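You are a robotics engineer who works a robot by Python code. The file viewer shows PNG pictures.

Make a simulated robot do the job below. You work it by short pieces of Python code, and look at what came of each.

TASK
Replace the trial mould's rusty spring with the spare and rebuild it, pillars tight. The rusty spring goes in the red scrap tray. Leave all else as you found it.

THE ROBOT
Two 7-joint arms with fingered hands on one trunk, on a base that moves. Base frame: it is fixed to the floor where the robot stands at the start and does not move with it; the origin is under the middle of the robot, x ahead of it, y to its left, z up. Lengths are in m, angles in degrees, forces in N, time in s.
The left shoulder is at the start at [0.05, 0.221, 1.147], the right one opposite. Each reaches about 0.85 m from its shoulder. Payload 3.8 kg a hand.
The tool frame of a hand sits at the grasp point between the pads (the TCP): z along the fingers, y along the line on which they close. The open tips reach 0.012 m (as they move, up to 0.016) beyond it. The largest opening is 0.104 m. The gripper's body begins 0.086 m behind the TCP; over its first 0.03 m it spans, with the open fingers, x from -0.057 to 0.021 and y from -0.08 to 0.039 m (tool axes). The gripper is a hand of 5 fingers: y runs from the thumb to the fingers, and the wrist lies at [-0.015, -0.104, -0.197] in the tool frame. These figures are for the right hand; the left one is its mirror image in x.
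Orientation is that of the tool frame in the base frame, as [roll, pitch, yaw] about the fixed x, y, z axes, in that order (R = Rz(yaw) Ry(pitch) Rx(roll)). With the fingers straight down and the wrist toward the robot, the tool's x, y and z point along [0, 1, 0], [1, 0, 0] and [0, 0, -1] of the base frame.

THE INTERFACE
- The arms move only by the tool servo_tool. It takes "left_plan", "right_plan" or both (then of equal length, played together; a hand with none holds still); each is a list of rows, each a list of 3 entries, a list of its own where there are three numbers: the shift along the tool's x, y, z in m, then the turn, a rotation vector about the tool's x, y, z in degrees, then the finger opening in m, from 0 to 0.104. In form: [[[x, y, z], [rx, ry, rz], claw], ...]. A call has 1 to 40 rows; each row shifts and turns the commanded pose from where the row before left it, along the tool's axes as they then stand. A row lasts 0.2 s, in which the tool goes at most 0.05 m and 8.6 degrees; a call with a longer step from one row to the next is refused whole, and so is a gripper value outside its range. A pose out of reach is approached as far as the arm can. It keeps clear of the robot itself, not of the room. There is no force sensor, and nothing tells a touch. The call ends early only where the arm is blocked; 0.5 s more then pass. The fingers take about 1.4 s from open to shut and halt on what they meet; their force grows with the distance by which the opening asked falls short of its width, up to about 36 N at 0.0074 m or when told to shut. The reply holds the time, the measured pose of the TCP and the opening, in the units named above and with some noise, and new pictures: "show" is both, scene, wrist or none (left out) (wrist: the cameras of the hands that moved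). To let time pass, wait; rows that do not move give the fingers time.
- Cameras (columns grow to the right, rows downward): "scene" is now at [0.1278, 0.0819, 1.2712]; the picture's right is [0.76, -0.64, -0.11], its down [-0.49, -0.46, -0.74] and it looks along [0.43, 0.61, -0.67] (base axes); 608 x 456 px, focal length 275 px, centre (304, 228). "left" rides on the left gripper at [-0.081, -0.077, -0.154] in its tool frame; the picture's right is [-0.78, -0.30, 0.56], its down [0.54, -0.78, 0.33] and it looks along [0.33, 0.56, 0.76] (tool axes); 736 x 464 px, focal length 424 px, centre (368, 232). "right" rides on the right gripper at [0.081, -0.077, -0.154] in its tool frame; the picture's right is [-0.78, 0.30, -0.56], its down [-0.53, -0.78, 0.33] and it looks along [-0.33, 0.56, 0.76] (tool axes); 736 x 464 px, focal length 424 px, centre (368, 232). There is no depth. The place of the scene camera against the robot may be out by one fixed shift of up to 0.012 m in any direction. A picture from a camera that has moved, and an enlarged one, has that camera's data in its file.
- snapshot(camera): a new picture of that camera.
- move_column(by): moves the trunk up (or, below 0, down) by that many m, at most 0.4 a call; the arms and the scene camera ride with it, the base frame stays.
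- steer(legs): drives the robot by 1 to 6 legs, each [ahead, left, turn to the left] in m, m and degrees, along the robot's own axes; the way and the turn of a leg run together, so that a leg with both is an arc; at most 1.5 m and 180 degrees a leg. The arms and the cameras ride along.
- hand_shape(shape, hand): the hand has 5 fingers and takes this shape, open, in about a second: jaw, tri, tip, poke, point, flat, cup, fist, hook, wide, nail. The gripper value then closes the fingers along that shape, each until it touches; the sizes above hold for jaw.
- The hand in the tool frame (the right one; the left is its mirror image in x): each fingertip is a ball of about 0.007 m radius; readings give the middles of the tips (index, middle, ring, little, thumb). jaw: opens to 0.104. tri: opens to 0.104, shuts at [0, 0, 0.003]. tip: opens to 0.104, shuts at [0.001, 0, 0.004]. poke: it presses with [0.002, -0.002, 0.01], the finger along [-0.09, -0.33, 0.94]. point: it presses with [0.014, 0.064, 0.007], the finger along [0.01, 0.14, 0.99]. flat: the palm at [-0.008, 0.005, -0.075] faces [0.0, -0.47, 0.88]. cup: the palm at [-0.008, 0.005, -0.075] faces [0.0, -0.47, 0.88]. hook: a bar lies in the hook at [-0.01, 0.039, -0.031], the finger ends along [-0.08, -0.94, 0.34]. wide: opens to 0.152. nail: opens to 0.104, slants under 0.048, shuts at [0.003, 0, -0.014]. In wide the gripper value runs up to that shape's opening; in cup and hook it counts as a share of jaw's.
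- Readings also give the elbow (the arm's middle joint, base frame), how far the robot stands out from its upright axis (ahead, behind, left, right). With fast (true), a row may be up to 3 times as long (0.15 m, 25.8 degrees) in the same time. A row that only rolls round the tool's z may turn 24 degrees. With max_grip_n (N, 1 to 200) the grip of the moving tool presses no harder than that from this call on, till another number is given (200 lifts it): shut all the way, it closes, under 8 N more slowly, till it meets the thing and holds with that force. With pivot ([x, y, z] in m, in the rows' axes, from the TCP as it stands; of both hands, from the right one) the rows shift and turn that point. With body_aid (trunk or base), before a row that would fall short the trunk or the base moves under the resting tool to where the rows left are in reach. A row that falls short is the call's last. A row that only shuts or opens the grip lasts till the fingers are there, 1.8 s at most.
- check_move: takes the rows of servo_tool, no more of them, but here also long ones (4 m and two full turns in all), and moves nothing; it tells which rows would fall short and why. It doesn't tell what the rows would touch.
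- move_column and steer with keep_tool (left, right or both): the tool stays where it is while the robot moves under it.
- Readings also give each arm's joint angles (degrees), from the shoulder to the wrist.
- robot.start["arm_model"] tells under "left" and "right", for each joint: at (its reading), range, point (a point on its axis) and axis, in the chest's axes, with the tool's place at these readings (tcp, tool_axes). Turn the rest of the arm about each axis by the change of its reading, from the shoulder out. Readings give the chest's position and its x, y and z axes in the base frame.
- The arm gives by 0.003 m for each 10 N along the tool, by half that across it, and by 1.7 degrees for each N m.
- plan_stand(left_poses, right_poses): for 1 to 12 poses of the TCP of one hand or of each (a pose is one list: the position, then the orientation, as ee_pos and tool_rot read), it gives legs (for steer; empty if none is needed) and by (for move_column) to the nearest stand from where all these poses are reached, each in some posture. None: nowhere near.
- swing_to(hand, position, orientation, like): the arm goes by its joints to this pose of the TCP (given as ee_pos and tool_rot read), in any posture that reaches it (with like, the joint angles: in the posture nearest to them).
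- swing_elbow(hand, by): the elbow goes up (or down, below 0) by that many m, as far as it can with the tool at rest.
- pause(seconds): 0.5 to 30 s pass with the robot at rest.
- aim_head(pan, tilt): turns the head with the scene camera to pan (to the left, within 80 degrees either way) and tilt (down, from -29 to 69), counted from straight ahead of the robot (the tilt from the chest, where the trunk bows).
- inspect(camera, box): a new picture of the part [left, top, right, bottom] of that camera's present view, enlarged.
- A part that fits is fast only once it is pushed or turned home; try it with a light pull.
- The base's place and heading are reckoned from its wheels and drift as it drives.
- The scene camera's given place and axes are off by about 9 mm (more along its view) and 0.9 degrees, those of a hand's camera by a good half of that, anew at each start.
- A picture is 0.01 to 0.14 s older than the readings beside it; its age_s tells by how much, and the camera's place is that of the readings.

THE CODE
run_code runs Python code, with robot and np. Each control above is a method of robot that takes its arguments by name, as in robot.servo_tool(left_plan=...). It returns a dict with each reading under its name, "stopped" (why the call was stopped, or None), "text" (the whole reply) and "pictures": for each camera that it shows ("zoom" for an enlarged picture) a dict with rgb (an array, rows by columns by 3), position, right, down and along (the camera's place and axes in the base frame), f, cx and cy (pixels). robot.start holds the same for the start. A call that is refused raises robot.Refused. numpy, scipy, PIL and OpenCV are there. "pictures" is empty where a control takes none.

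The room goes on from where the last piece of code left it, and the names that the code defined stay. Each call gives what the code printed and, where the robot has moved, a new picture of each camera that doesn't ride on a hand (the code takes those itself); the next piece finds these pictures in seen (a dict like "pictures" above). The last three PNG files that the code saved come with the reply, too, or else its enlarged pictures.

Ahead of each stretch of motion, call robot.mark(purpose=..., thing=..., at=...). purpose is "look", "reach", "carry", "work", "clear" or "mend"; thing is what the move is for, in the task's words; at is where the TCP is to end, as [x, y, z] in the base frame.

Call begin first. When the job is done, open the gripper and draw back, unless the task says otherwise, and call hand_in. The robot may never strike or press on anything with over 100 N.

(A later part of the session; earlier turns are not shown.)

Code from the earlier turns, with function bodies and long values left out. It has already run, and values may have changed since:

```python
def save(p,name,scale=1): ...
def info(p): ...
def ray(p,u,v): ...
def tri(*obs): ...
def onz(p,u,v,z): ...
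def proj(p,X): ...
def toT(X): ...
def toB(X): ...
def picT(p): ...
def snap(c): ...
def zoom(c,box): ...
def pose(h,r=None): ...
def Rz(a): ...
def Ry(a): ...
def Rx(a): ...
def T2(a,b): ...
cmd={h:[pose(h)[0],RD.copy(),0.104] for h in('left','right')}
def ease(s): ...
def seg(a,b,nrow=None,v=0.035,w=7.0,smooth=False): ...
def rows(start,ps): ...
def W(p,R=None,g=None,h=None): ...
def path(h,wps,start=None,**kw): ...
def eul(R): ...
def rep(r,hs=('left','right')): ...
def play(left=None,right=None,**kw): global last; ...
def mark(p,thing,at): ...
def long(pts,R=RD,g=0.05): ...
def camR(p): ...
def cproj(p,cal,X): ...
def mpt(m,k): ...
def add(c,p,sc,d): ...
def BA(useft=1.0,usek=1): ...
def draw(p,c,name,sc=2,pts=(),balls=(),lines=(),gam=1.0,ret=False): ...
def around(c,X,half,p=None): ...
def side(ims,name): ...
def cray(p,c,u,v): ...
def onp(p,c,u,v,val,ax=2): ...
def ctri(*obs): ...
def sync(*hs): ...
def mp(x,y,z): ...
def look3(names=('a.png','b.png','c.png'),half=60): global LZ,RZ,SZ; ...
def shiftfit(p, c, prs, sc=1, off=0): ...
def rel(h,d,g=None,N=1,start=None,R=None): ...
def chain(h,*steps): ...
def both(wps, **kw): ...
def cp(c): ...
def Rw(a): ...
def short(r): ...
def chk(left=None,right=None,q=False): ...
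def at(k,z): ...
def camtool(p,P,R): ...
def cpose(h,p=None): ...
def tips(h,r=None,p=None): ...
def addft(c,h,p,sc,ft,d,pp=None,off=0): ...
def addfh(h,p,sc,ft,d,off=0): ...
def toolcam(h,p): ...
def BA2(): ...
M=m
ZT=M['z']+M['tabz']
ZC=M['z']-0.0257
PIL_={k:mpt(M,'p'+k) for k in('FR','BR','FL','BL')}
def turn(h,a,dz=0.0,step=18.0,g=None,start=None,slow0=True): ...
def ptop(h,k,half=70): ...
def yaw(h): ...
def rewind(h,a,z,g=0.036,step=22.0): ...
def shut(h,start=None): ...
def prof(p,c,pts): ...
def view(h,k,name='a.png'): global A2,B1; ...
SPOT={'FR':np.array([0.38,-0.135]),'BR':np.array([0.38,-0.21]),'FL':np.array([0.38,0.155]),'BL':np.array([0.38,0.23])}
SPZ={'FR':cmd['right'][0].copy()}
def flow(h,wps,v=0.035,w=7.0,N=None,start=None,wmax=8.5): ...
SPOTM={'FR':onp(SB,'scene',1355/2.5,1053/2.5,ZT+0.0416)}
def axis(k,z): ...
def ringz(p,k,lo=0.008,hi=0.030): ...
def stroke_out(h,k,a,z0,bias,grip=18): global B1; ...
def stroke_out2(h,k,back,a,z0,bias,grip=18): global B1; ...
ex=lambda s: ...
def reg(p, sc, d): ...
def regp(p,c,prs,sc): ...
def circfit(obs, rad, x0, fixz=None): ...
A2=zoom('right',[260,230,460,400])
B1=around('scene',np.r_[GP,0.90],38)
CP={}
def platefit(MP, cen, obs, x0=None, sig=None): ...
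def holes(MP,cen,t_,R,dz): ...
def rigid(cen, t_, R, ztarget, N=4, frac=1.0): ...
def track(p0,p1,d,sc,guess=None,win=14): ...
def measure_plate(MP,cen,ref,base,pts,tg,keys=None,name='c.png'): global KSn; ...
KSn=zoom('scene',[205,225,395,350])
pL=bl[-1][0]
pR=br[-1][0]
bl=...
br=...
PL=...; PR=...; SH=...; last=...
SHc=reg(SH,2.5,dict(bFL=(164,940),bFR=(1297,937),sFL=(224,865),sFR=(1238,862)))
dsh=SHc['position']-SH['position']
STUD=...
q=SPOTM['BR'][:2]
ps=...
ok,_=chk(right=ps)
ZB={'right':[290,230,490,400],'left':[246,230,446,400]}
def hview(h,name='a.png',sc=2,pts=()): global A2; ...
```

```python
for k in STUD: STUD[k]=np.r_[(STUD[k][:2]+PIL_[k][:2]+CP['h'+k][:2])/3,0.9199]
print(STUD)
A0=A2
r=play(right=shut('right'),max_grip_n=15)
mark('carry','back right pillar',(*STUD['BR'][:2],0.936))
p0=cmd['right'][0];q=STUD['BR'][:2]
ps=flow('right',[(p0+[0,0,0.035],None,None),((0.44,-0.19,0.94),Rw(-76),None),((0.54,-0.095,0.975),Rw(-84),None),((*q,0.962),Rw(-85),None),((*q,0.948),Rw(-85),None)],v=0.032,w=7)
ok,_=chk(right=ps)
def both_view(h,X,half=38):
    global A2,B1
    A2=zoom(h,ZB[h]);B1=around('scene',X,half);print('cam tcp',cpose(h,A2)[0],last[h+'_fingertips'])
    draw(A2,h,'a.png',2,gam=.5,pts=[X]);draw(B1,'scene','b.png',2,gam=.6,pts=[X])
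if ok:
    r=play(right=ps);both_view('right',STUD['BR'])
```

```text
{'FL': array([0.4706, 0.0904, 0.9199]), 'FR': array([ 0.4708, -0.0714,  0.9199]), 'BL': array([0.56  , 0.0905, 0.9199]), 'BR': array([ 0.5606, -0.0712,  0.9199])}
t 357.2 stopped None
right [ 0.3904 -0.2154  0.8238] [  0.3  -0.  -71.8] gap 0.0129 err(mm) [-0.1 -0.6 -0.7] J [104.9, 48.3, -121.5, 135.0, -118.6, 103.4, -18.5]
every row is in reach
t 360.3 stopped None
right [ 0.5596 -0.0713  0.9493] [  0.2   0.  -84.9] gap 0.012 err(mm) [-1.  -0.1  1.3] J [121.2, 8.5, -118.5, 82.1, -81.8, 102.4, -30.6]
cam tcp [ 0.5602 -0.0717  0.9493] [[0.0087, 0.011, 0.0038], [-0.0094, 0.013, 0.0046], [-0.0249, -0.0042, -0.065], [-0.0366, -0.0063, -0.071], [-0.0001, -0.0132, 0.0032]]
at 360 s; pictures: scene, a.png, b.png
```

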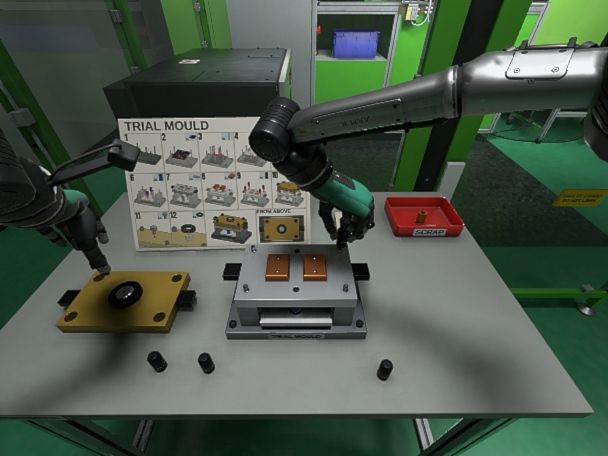

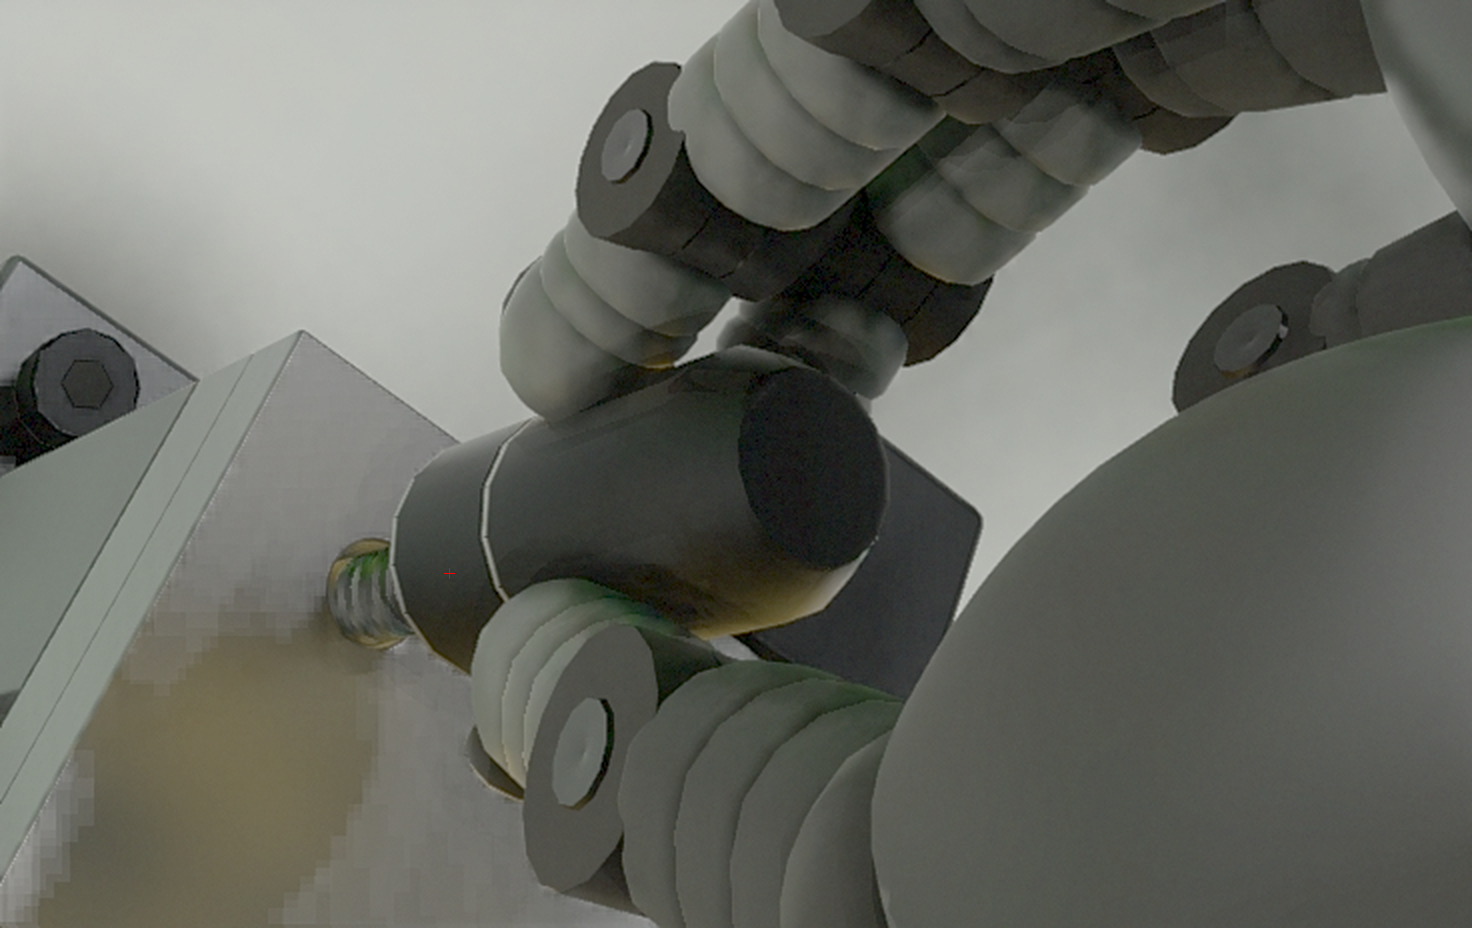

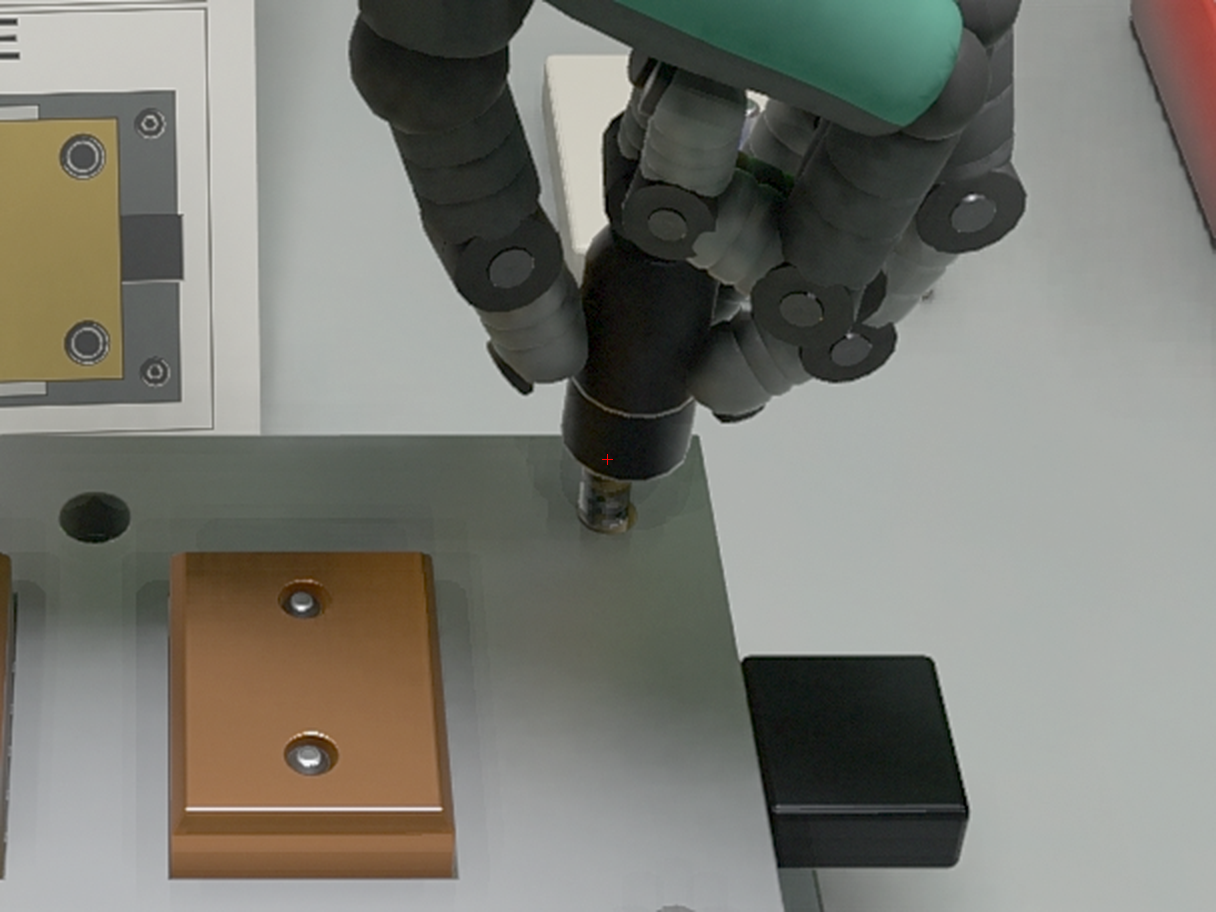

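```python
CQ={k:onp(SHc,'scene',uv[0]/2.5,uv[1]/2.5,ZC) for k,uv in dict(cFL=(238,673),cFR=(1218,672),cBL=(335,237),cBR=(1141,236),hFL=(333,599),hFR=(1123,598),hBL=(393,287),hBR=(1078,285),hF=(729,597),hB=(736,290),tFR=(1318,486),tBR=(1296,384),tFL=(144,489),tBL=(173,385)).items()}
for k,uv in dict(eFL=(578,449),eBL=(588,346),eFR=(879,448),eBR=(874,346)).items():CQ[k]=onp(SHc,'scene',uv[0]/2.5,uv[1]/2.5,0.9199)
for k in CQ:print(k,CQ[k])
Ar=regp(A2,'right',[(CQ['cBR'],(302,330)),(mpt(M,'sBR'),(87,384)),(mpt(M,'bBR'),(17,255)),(CQ['hBR'],(375,594)),(CQ['tFR'],(983,519))],2)
Br=regp(B1,'scene',[(CQ['cBR'],(699,435)),(CQ['hB'],(94,517)),(CQ['hBR'],(608,512)),(CQ['tFR'],(968,811)),(CQ['tBR'],(934,657)),(CQ['eFR'],(311,753)),(CQ['eBR'],(303,598))],2)
x,e=circfit([(Br,'scene',2,[(562,432),(568,453),(585,469),(615,479),(645,479),(672,470),(687,452)]),(Ar,'right',2,[(392,560),(396,518),(413,477),(442,450),(408,622),(437,652),(468,672)])],0.0098,(*STUD['BR'][:2],0.927))
print(x,e,'offset mm',(x[:2]-STUD['BR'][:2])*1000)
tp=onp(Ar,'right',813/2,468/2,x[2]+0.0416);print('top',tp,'lean mm',(tp-x)[:2]*1000,'deg',np.degrees((tp-x)[:2]/0.0416))
# the same lean estimate while it stood on the table
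xb,e=circfit([(A0,'right',1.25,[(241,362),(244,325),(256,303),(275,289),(249,398),(268,423),(292,434)])],0.0098,(*SPOTM['BR'][:2],ZT),fixz=ZT);print('table lean',(onp(A0,'right',497/1.25,305/1.25,ZT+0.0416)[:2]-xb[:2])*1000,e)
```

```text
cFL [0.4527 0.1066 0.9079]
cFR [ 0.4527 -0.0887  0.9079]
cBL [0.5771 0.1066 0.9079]
cBR [ 0.5776 -0.0889  0.9079]
hFL [0.4705 0.0905 0.9079]
hFR [ 0.4707 -0.0719  0.9079]
hBL [0.5602 0.0902 0.9079]
hBR [ 0.5609 -0.0719  0.9079]
hF [0.471  0.0092 0.9079]
hB [0.5592 0.0092 0.9079]
tFR [ 0.5001 -0.1175  0.9079]
tBR [ 0.5295 -0.118   0.9079]
tFL [0.4994 0.1356 0.9079]
tBL [0.5292 0.1356 0.9079]
eFL [0.5002 0.0416 0.9199]
eBL [0.53   0.0415 0.9199]
eFR [ 0.5005 -0.0223  0.9199]
eBR [ 0.53   -0.0222  0.9199]
reg right [-0.1 -0.4  1.9] [ 3.   0.9 -2.   0.2  1.2 -0.5 -2.8 -1.8  0.6  1.4]
reg scene [ 0.1  0.4 -0.7] [ 1.4  0.6  0.6 -0.1 -0.3 -1.3 -0.4 -0.6  0.1  0.2 -0.7 -0.1 -0.5  1.2]
[ 0.5591 -0.0731  0.9258] [ 0.12  0.34  0.41  0.07 -0.17 -0.1  -0.2  -0.18 -0.12  0.16  0.32 -0.04 -0.39 -0.28] offset mm [-1.4822 -1.8547]
top [ 0.5581 -0.0742  0.9674] lean mm [-0.9858 -1.1075] deg [-1.3577 -1.5253]
table lean [0.2682 0.3132] [-0.3   0.01  0.14  0.08  0.06  0.2  -0.  ]
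at 360 s; pictures: none, as the robot has not moved
```

```python
r=play(right=chain('right',((0.0015,0.0018,-0.002),None,2),((0,0,-0.0115),None,4)))
both_view('right',STUD['BR']);print(ringz(B1,'BR',lo=0.012,hi=0.035))
```

```text
t 361.8 stopped None
right [ 0.5634 -0.0693  0.943 ] [  0.6   0.  -84.9] gap 0.0126 err(mm) [1.3 0.2 8.5] J [120.0, 7.5, -118.7, 80.5, -82.6, 101.9, -30.6]
cam tcp [ 0.5642 -0.0684  0.9422] [[0.009, 0.0105, 0.0037], [-0.0095, 0.0115, 0.0033], [-0.0249, -0.0042, -0.065], [-0.0366, -0.0063, -0.071], [-0.0001, -0.0132, 0.0032]]
(28.8, 14.4)
at 362 s; pictures: scene, a.png, b.png
```

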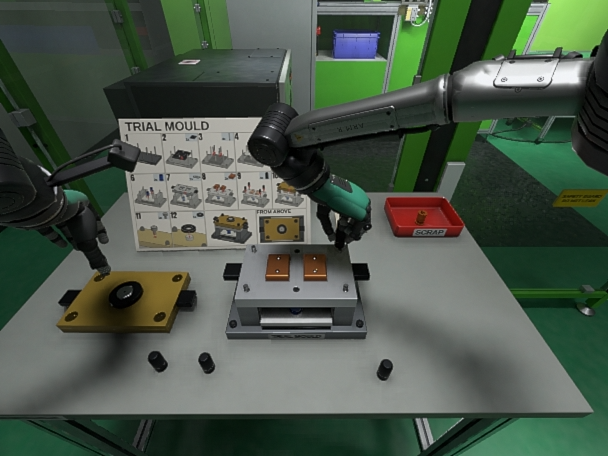

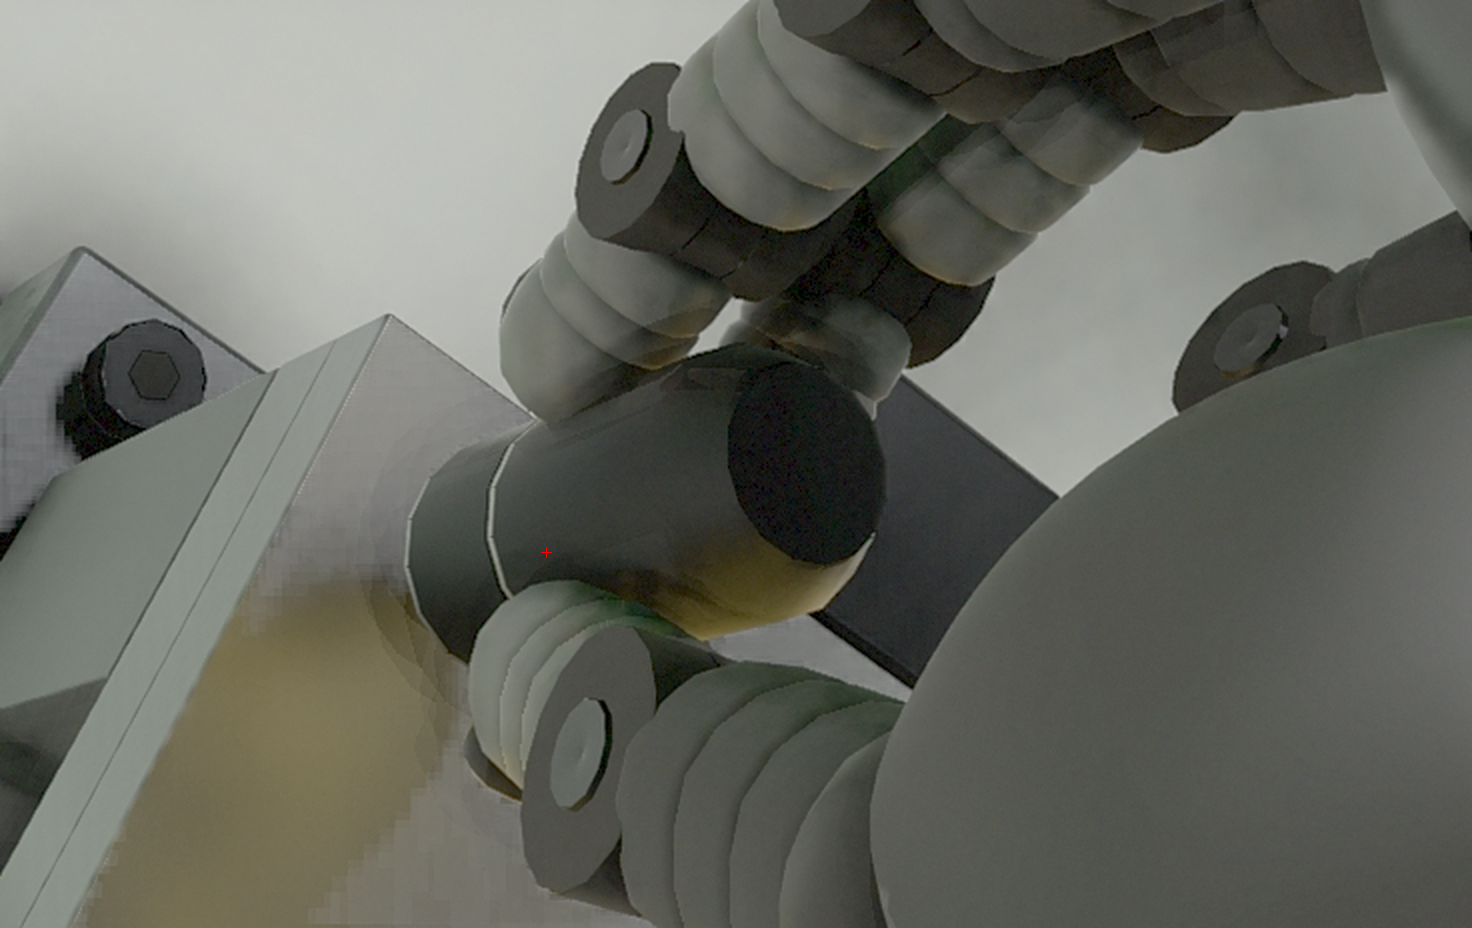

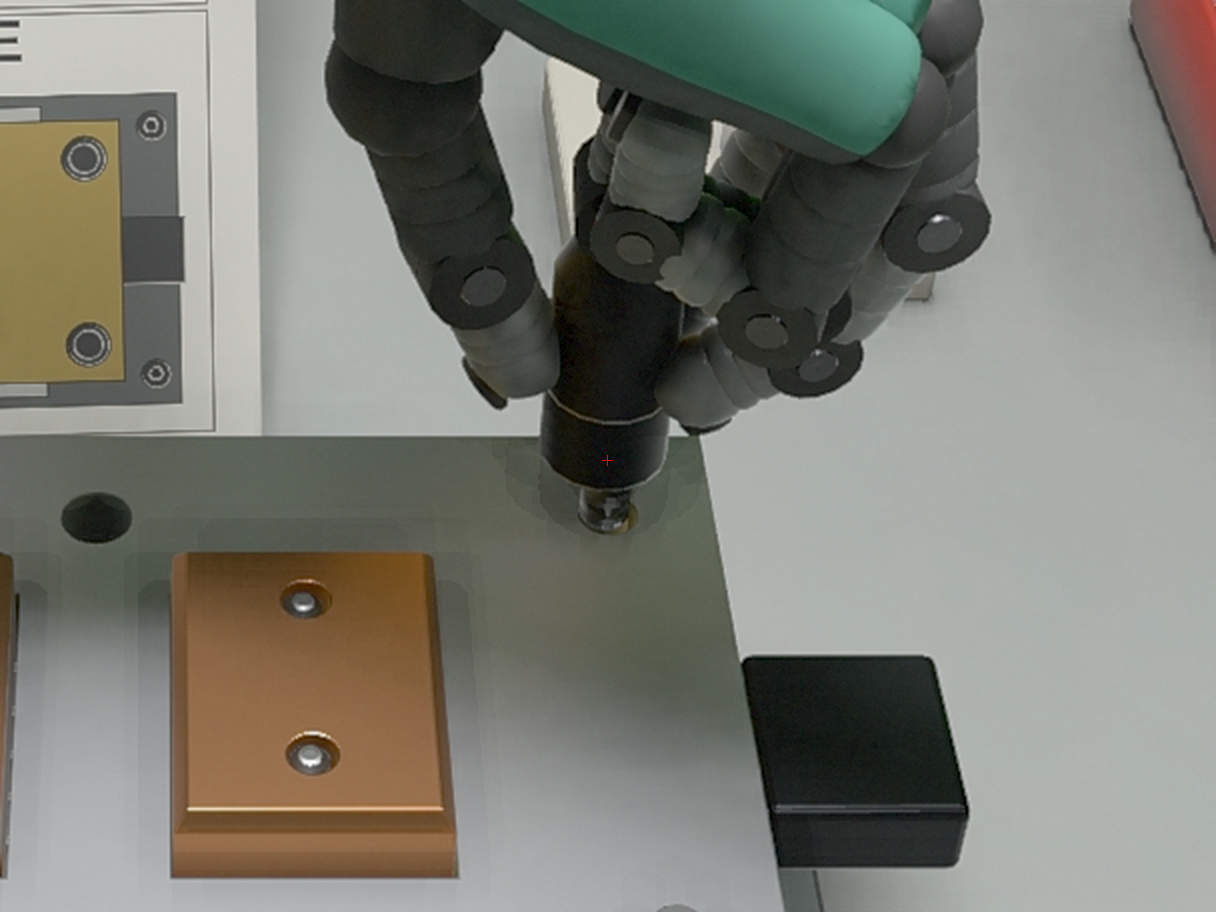

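```python
Ar=regp(A2,'right',[(CQ['cBR'],(388,314)),(mpt(M,'sBR'),(154,375)),(mpt(M,'bBR'),(81,244))],2)
Br=regp(B1,'scene',[(CQ['cBR'],(701,436)),(CQ['hB'],(96,517)),(CQ['hBR'],(608,512)),(CQ['tFR'],(968,811)),(CQ['tBR'],(934,657)),(CQ['eFR'],(313,753)),(CQ['eBR'],(305,598))],2)
so=(Br,'scene',2,[(541,445),(547,463),(565,478),(590,488),(620,490),(648,481),(662,466),(668,448)]);ho=(Ar,'right',2,[(407,565),(410,520),(428,478),(457,451),(420,615),(443,645),(466,662)])
for ob,fz in(([so,ho],None),([so],0.9199),([ho],0.9199)):
    x,e=circfit(ob,0.0098,(*STUD['BR'][:2],0.92),fixz=fz);print(x,e,'offset mm',(x[:2]-STUD['BR'][:2])*1000)
tp=onp(Ar,'right',806/2,463/2,0.9199+0.0416);print('top',(tp[:2]-STUD['BR'][:2])*1000)
```

```text
reg right [1.1 1.4 6.6] [ 0.6  0.3 -2.5 -0.8  1.7  0.4]
reg scene [ 0.1  0.5 -0.8] [ 0.8  0.5  0.6  0.1  0.2 -1.  -0.2 -0.8  0.2  0.3 -0.8 -0.3 -0.6  1.2]
[ 0.5623 -0.0702  0.9206] [-0.02  0.14 -0.05 -0.04  0.02  0.03 -0.11  0.24 -0.06 -0.11 -0.02  0.09  0.16  0.07  0.01] offset mm [1.711  1.0759]
[ 0.563  -0.0703  0.92  ] [ 0.02  0.17 -0.03 -0.04  0.02  0.02 -0.12  0.23] offset mm [2.4359 0.912 ]
[ 0.562  -0.0704  0.92  ] [-0.08 -0.12 -0.    0.14  0.13  0.05 -0.01] offset mm [1.4232 0.8108]
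top [1.3467 0.1966]
at 362 s; pictures: none, as the robot has not moved
```

```python
mark('mend','back right pillar',cmd['right'][0]+[-0.001,-0.0005,0.008])
r=play(right=chain('right',((0,0,0.0075),None,2),((-0.001,-0.0005,0.0005),None,1)))
both_view('right',STUD['BR'])
```

```text
t 362.7 stopped None
right [ 0.5603 -0.0716  0.945 ] [  0.4   0.  -84.8] gap 0.0123 err(mm) [-0.8 -1.6  2.5] J [120.5, 8.0, -118.5, 81.4, -82.2, 102.1, -30.6]
cam tcp [ 0.561  -0.0712  0.9443] [[0.009, 0.0105, 0.0037], [-0.0088, 0.0132, 0.0045], [-0.0249, -0.0042, -0.065], [-0.0366, -0.0063, -0.071], [-0.0001, -0.0132, 0.0032]]
at 363 s; pictures: scene, a.png, b.png
```

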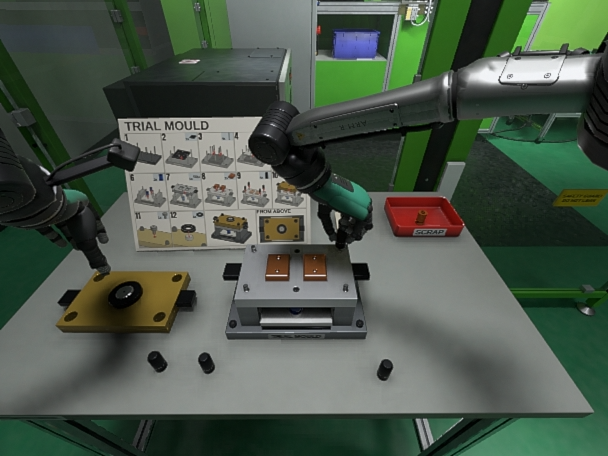

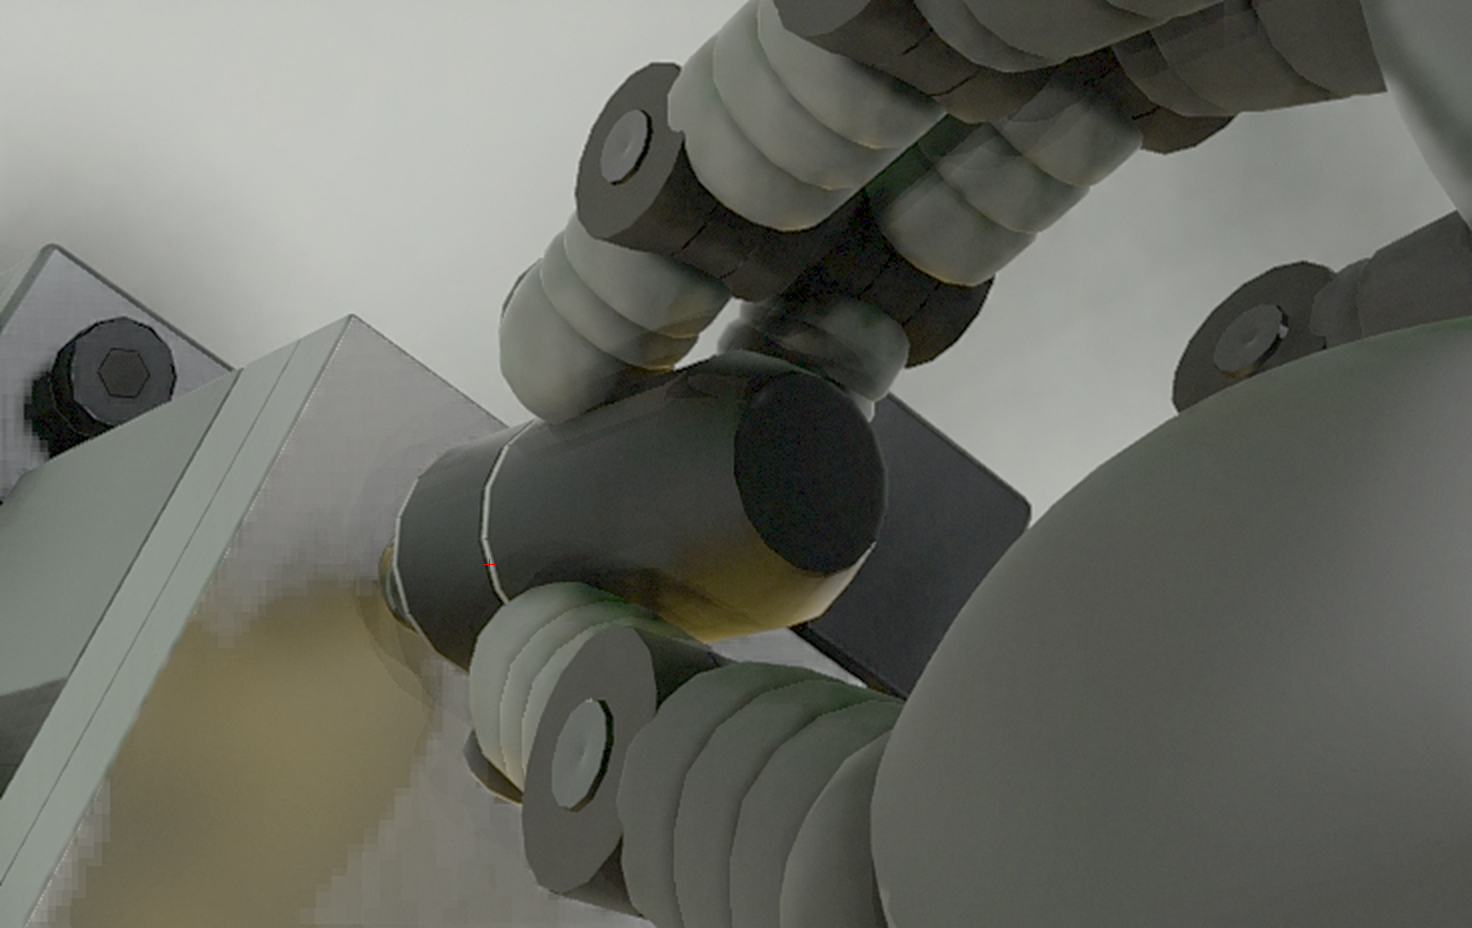

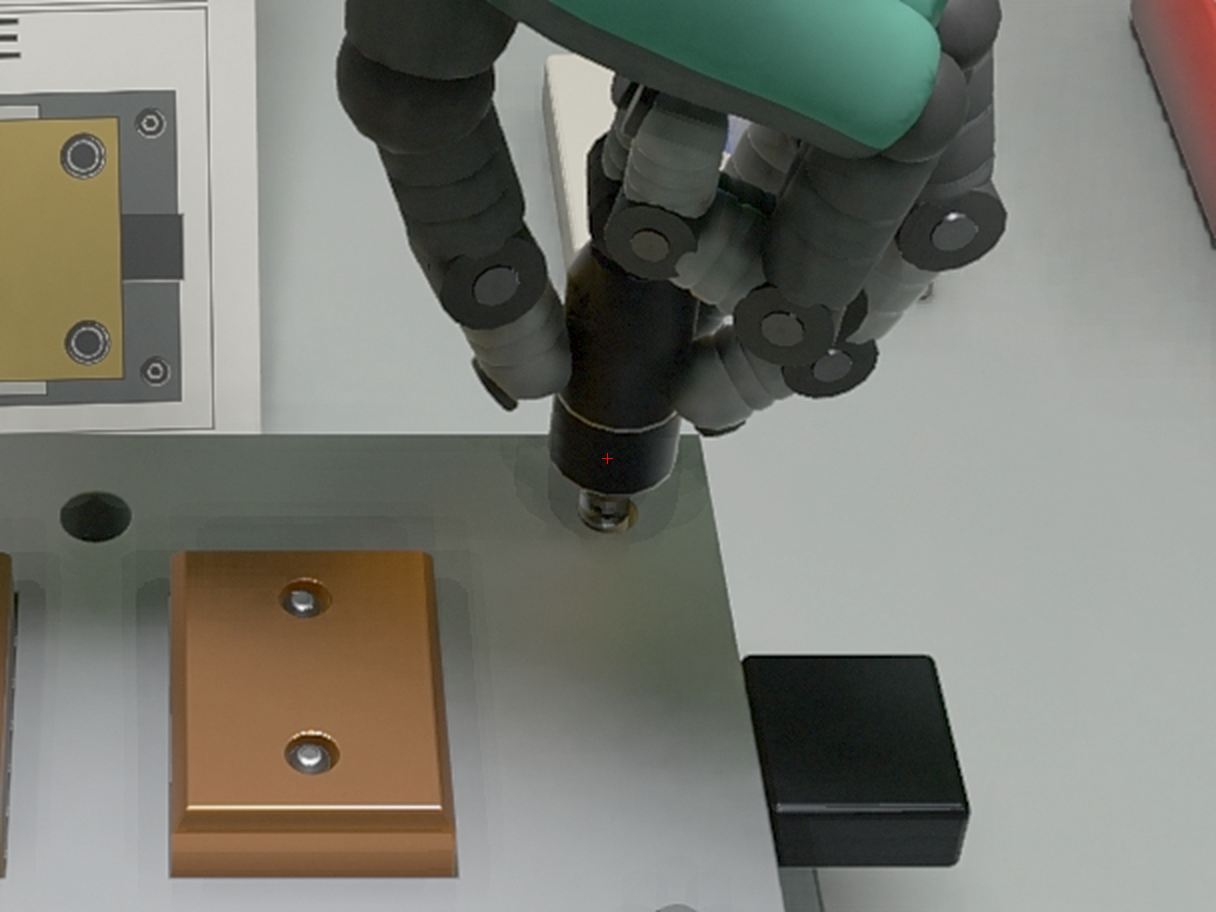

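```python
Ar=regp(A2,'right',[(CQ['cBR'],(351,314)),(mpt(M,'sBR'),(124,373)),(mpt(M,'bBR'),(51,242)),(CQ['tFR'],(1032,510))],2)
Br=regp(B1,'scene',[(CQ['cBR'],(700,434)),(CQ['hB'],(95,516)),(CQ['hBR'],(608,511)),(CQ['tFR'],(969,810)),(CQ['tBR'],(934,656)),(CQ['eFR'],(312,752)),(CQ['eBR'],(304,597))],2)
so=(Br,'scene',2,[(550,450),(556,468),(575,484),(600,493),(630,494),(657,485),(671,470),(677,453)]);ho=(Ar,'right',2,[(394,565),(398,520),(416,479),(446,452),(410,622),(438,654),(468,672)])
for ob,fz in(([so,ho],None),([so],0.921),([ho],0.921)):
    x,e=circfit(ob,0.0098,(*STUD['BR'][:2],0.92),fixz=fz);print(x,e,'offset mm',(x[:2]-STUD['BR'][:2])*1000)
# the stud itself, from its flanks in the head picture
print('stud y',(onp(Br,'scene',579/2,505/2,STUD['BR'][0],0)+onp(Br,'scene',630/2,505/2,STUD['BR'][0],0))/2)
```

```text
reg right [0.7 0.7 2. ] [ 1.9  0.8 -3.1 -0.4  1.1 -0.5 -0.5 -0.1]
reg scene [ 0.   0.5 -0.7] [ 1.2  0.7  0.5 -0.   0.1 -1.2 -0.6 -0.6  0.3  0.2 -0.8 -0.2 -0.6  1.2]
[ 0.5606 -0.0715  0.921 ] [ 0.02  0.26  0.19  0.07 -0.05 -0.09 -0.24  0.1  -0.08 -0.08  0.07  0.16  0.   -0.19 -0.24] offset mm [ 0.0089 -0.2337]
[ 0.5606 -0.0713  0.92  ] [-0.1   0.13  0.08  0.01 -0.05 -0.03 -0.13  0.23] offset mm [ 0.0261 -0.1148]
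[ 0.5606 -0.0717  0.92  ] [-0.01 -0.08 -0.    0.03  0.13 -0.02 -0.06] offset mm [ 0.0359 -0.4269]
stud y [ 0.5606 -0.0712  0.909 ]
at 363 s; pictures: none, as the robot has not moved
```

```python
mark('carry','back right pillar',cmd['right'][0]+[0,0,-0.008])
r=play(right=chain('right',((-0.0002,0,-0.003),None,3),((0,0,-0.004),None,2)))
both_view('right',STUD['BR']);print(ringz(B1,'BR',lo=0.012,hi=0.035))
```

```text
t 364.0 stopped None
right [ 0.5612 -0.0705  0.9364] [  0.2  -0.1 -84.9] gap 0.0123 err(mm) [ 0.3 -0.5  0.9] J [119.7, 7.6, -118.8, 81.1, -82.5, 101.7, -30.2]
cam tcp [ 0.5609 -0.0697  0.937 ] [[0.009, 0.0105, 0.0037], [-0.0088, 0.0132, 0.0045], [-0.0249, -0.0042, -0.065], [-0.0366, -0.0063, -0.071], [-0.0001, -0.0132, 0.0032]]
(19.7, 18.0)
at 364 s; pictures: scene, a.png, b.png
```

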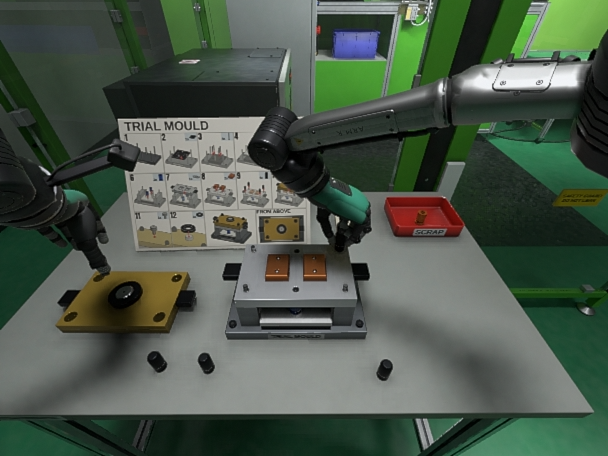

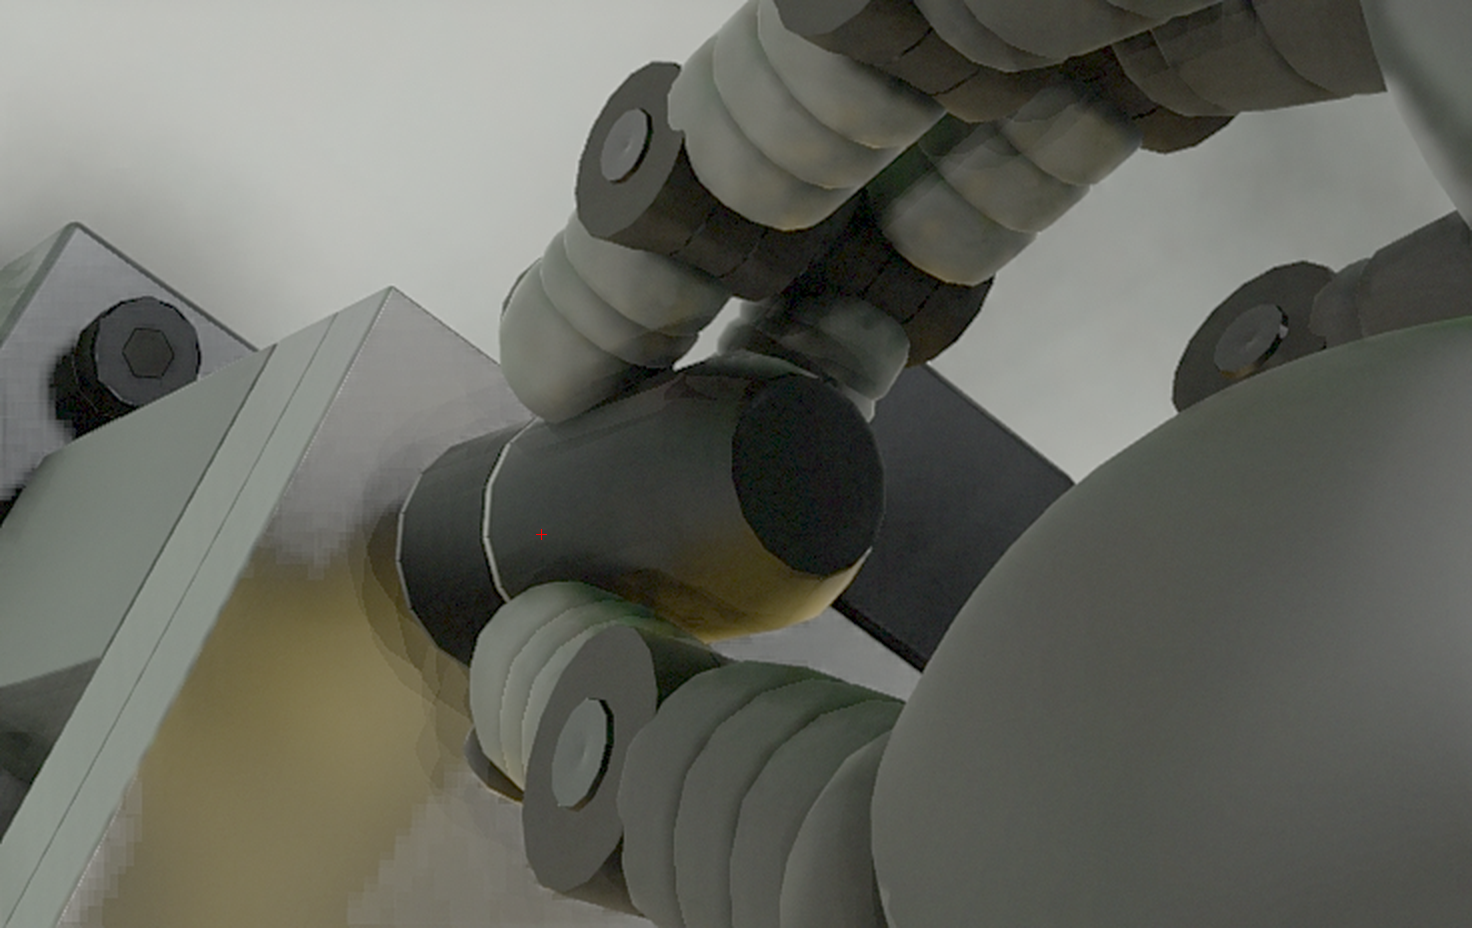

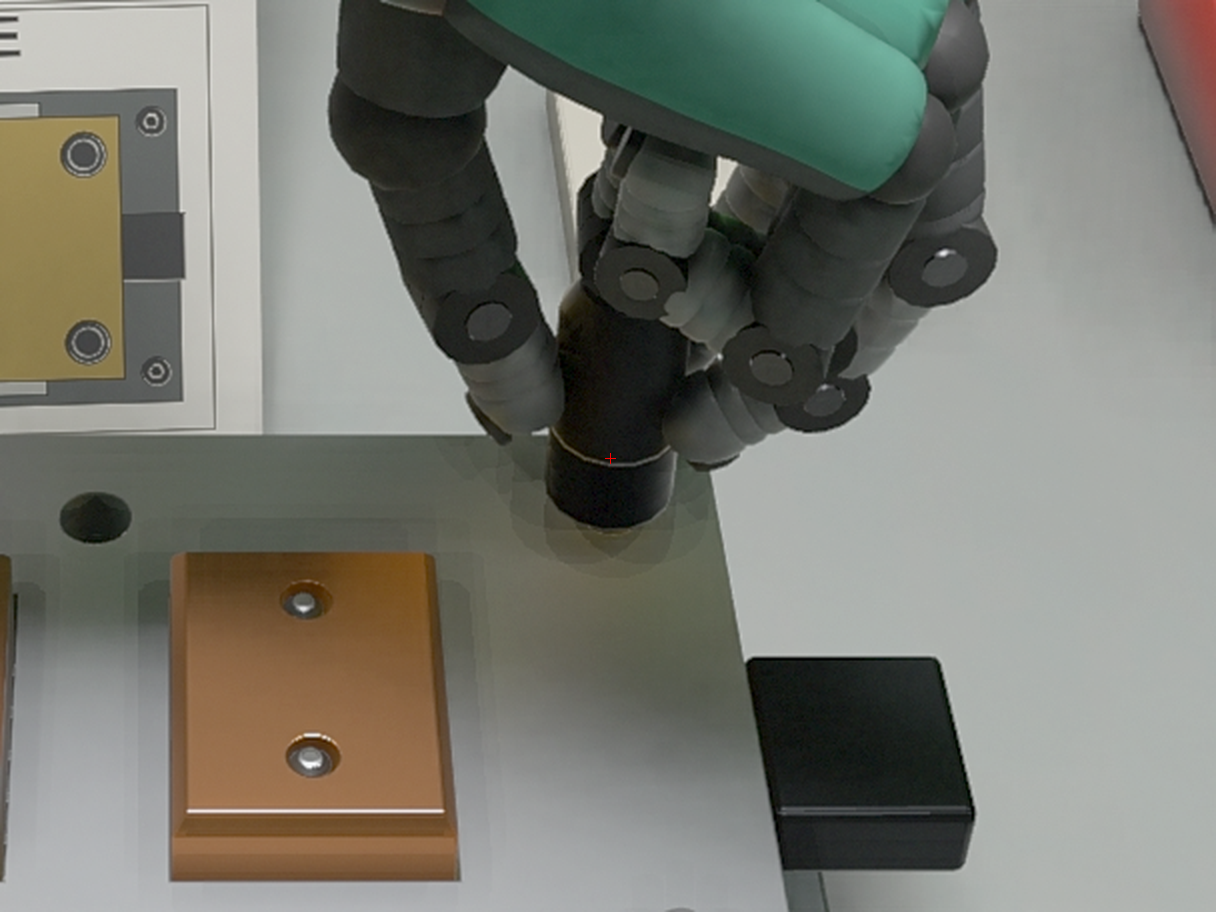

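```python
mark('work','back right pillar',(*STUD['BR'][:2],0.932))
s=cmd['right'];ps=seg(s,[np.r_[STUD['BR'][:2]+[0,0.0003],s[0][2]-0.0022],s[1],0],nrow=1)
ps+=turn('right',-195,-0.0007,step=20,start=ps[-1])
r=play(right=ps,max_grip_n=18)
view('right','BR')
```

```text
t 366.9 stopped None
right [ 0.5599 -0.0725  0.9348] [-0.1 -0.4 80. ] gap 0.012 err(mm) [-0.6 -1.6  2.2] J [124.3, 38.6, -126.1, 94.7, -40.3, 42.0, 128.8]
ring (18.3, 27.8) [[0.009, 0.0105, 0.0037], [-0.0097, 0.0117, 0.0031], [-0.0249, -0.0042, -0.065], [-0.0366, -0.0063, -0.071], [0.0008, -0.0133, 0.002]]
at 367 s; pictures: scene, a.png
```

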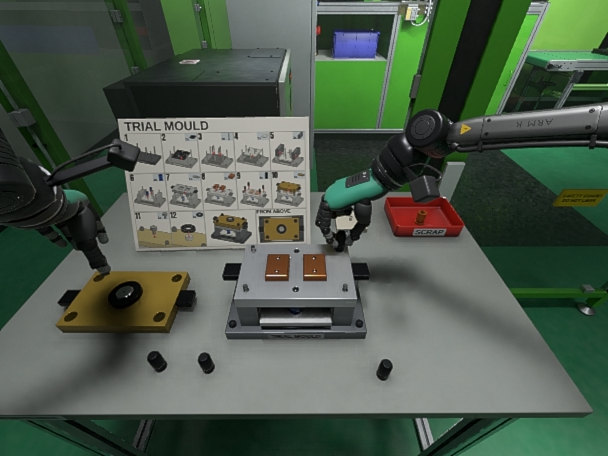

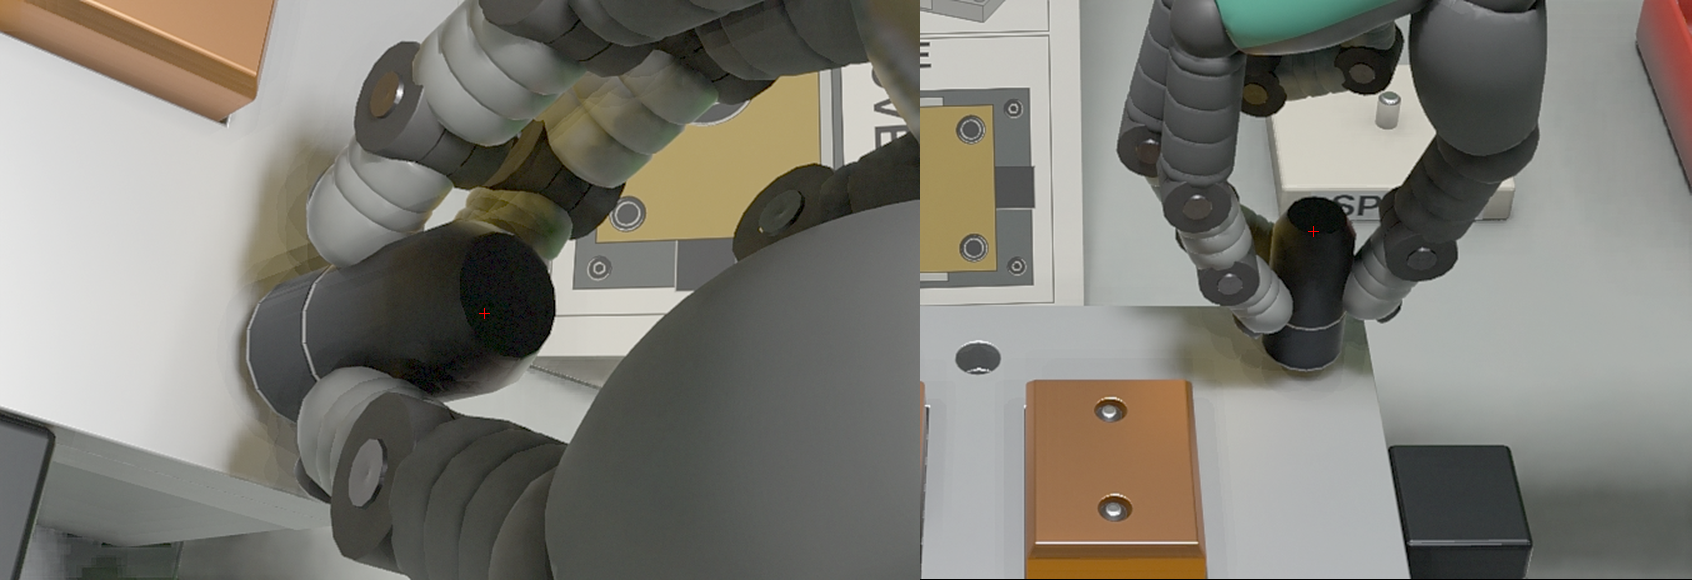

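```python
def stroke_in(h,k,back,a,z0,dz,grip=18):
    global B1
    ps=rewind(h,back,z0,g=0.033)
    ps+=shut(h,ps[-1]);ps+=turn(h,-a,dz,step=22,start=ps[-1])
    r=play(**{h:ps},max_grip_n=grip)
    B1=around('scene',at(k,0.93),38);print('ring',ringz(B1,k,lo=0.011,hi=0.024),r[h+'_fingertips'][:2],r[h+'_fingertips'][4]);return r
for i in range(3):
    r=stroke_in('right','BR',320,320,0.9345-0.0011*i,-0.0016)
    if r['stopped']:break
view('right','BR')
```

```text
t 375.5 stopped None
right [ 0.561  -0.0707  0.9342] [ 0.1 -0.  80. ] gap 0.0096 err(mm) [0.4 0.2 1.3] J [121.0, 40.1, -121.2, 94.4, -45.7, 44.2, 132.2]
ring (17.3, 28.6) [[0.0092, 0.011, 0.0031], [-0.0095, 0.0096, 0.0036]] [0.0001, -0.0144, 0.0026]
t 385.0 stopped None
right [ 0.5615 -0.0723  0.9327] [-0.3  0.  80.1] gap 0.0104 err(mm) [ 0.9 -1.3  0.9] J [119.6, 40.6, -119.9, 94.3, -47.2, 44.5, 132.5]
ring (16.1, 29.0) [[0.0097, 0.0115, 0.0035], [-0.0093, 0.0106, 0.0037]] [0.0001, -0.0142, 0.0031]
t 394.3 stopped None
right [ 0.5599 -0.0715  0.9334] [ 0.1  0.1 80.3] gap 0.0106 err(mm) [-0.7 -0.6  2.7] J [120.4, 40.3, -120.7, 94.4, -46.2, 44.6, 132.0]
ring (15.0, 29.8) [[0.0084, 0.0114, 0.0046], [-0.0095, 0.0105, 0.0047]] [-0.0014, -0.0141, 0.0027]
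ring (15.0, 29.9) [[0.0084, 0.0114, 0.0046], [-0.0095, 0.0105, 0.0047], [-0.0246, -0.0043, -0.0656], [-0.0371, -0.0065, -0.0717], [-0.0014, -0.0141, 0.0027]]
at 394 s; pictures: scene, a.png
```

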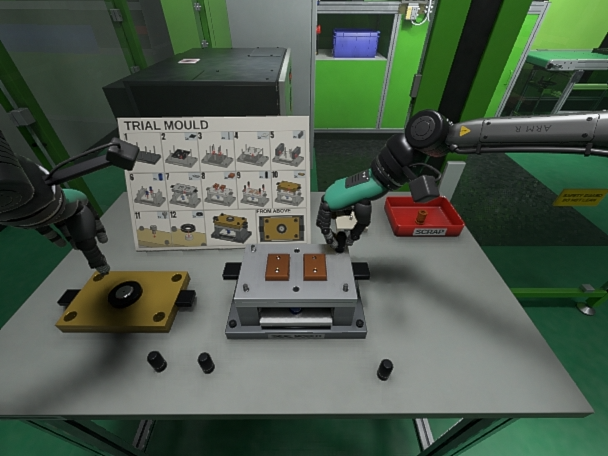

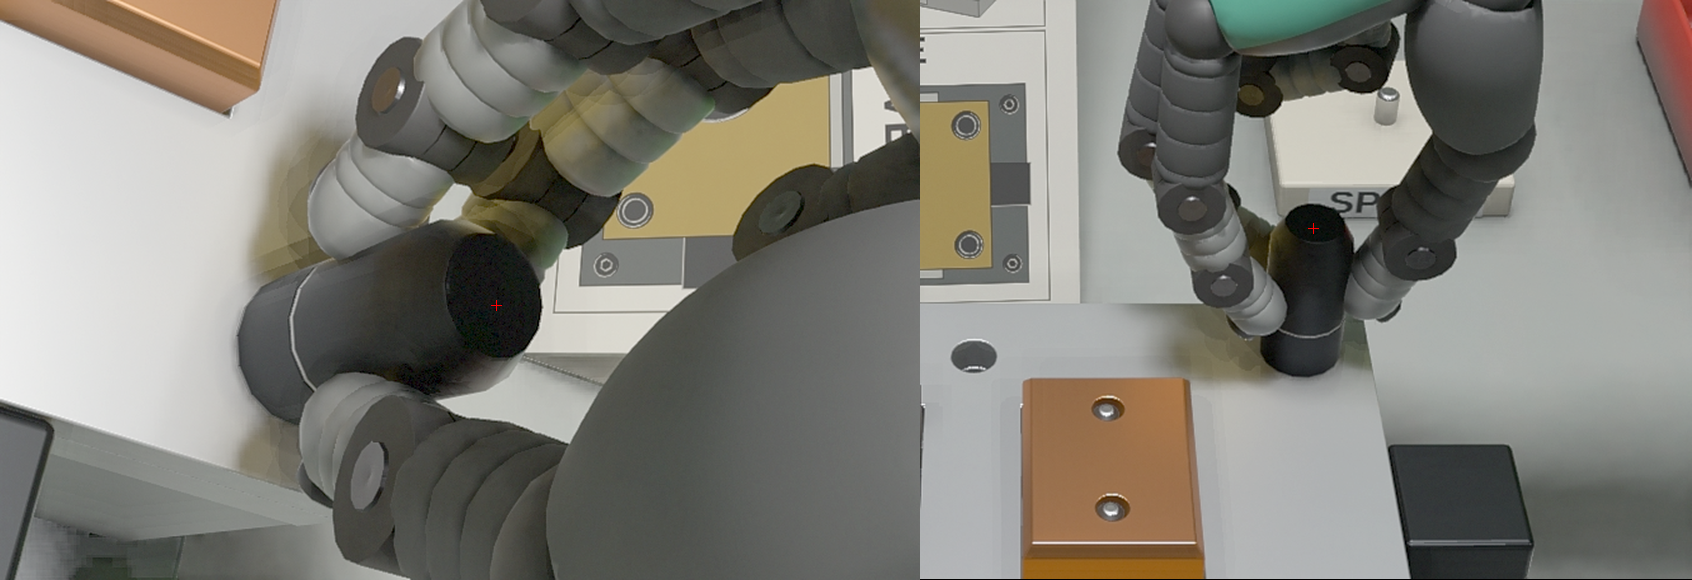

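```python
ZF={'right':[325,265,425,375],'left':[311,255,411,365]}
def fv(h): return zoom(h,ZF[h])
def fshow(ims,h,name='a.png',sc=0.9):
    out=[]
    for p in ims:
        im=draw(p,h,0,sc*1.4,gam=.45,ret=1);w,hh=im.size;out.append(im.crop((int(w*.17),0,int(w*.83),hh)))
    side(out,name)
ps=rewind('right',320,0.9315,g=0.033);ps+=shut('right',ps[-1])
r=play(right=ps,max_grip_n=18);F0=fv('right')
r=play(right=turn('right',-255,-0.0012,step=22));F1=fv('right')
print(ringz(around('scene',at('BR',0.93),38),'BR',lo=0.011,hi=0.024),r['right_fingertips'])
r=play(right=turn('right',-33,0,step=12),max_grip_n=26);F2=fv('right');print(r['right_fingertips'])
fshow([F0,F1,F2],'right')
```

```text
t 400.8 stopped None
right [ 0.5597 -0.0704  0.932 ] [-0.1 -0.4 40.3] gap 0.0108 err(mm) [-0.9  0.5  0.5] J [125.5, 43.0, -124.0, 110.5, -95.8, 35.9, -148.4]
t 404.1 stopped None
right [ 0.5597 -0.0698  0.9329] [  0.   -0.  145.3] gap 0.0092 err(mm) [-0.9  1.2  2.6] J [107.1, 19.4, -108.8, 59.0, -39.7, 93.3, 69.9]
(17.5, 13.9) [[0.0087, 0.0098, 0.0042], [-0.0074, 0.0106, 0.0037], [-0.0247, -0.0039, -0.0649], [-0.0374, -0.0057, -0.0717], [-0.0012, -0.0168, 0.0032]]
t 405.3 stopped None
right [ 0.5601 -0.071   0.9314] [ -0.3   0.1 111.9] gap 0.0091 err(mm) [-0.5 -0.   1.1] J [111.9, 32.4, -112.7, 77.4, -37.8, 68.5, 97.9]
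[[0.0092, 0.0105, 0.0039], [-0.0123, 0.0065, 0.0018], [-0.0247, -0.0039, -0.0649], [-0.0374, -0.0057, -0.0717], [0.0024, -0.014, 0.0026]]
at 405 s; pictures: scene, a.png
```

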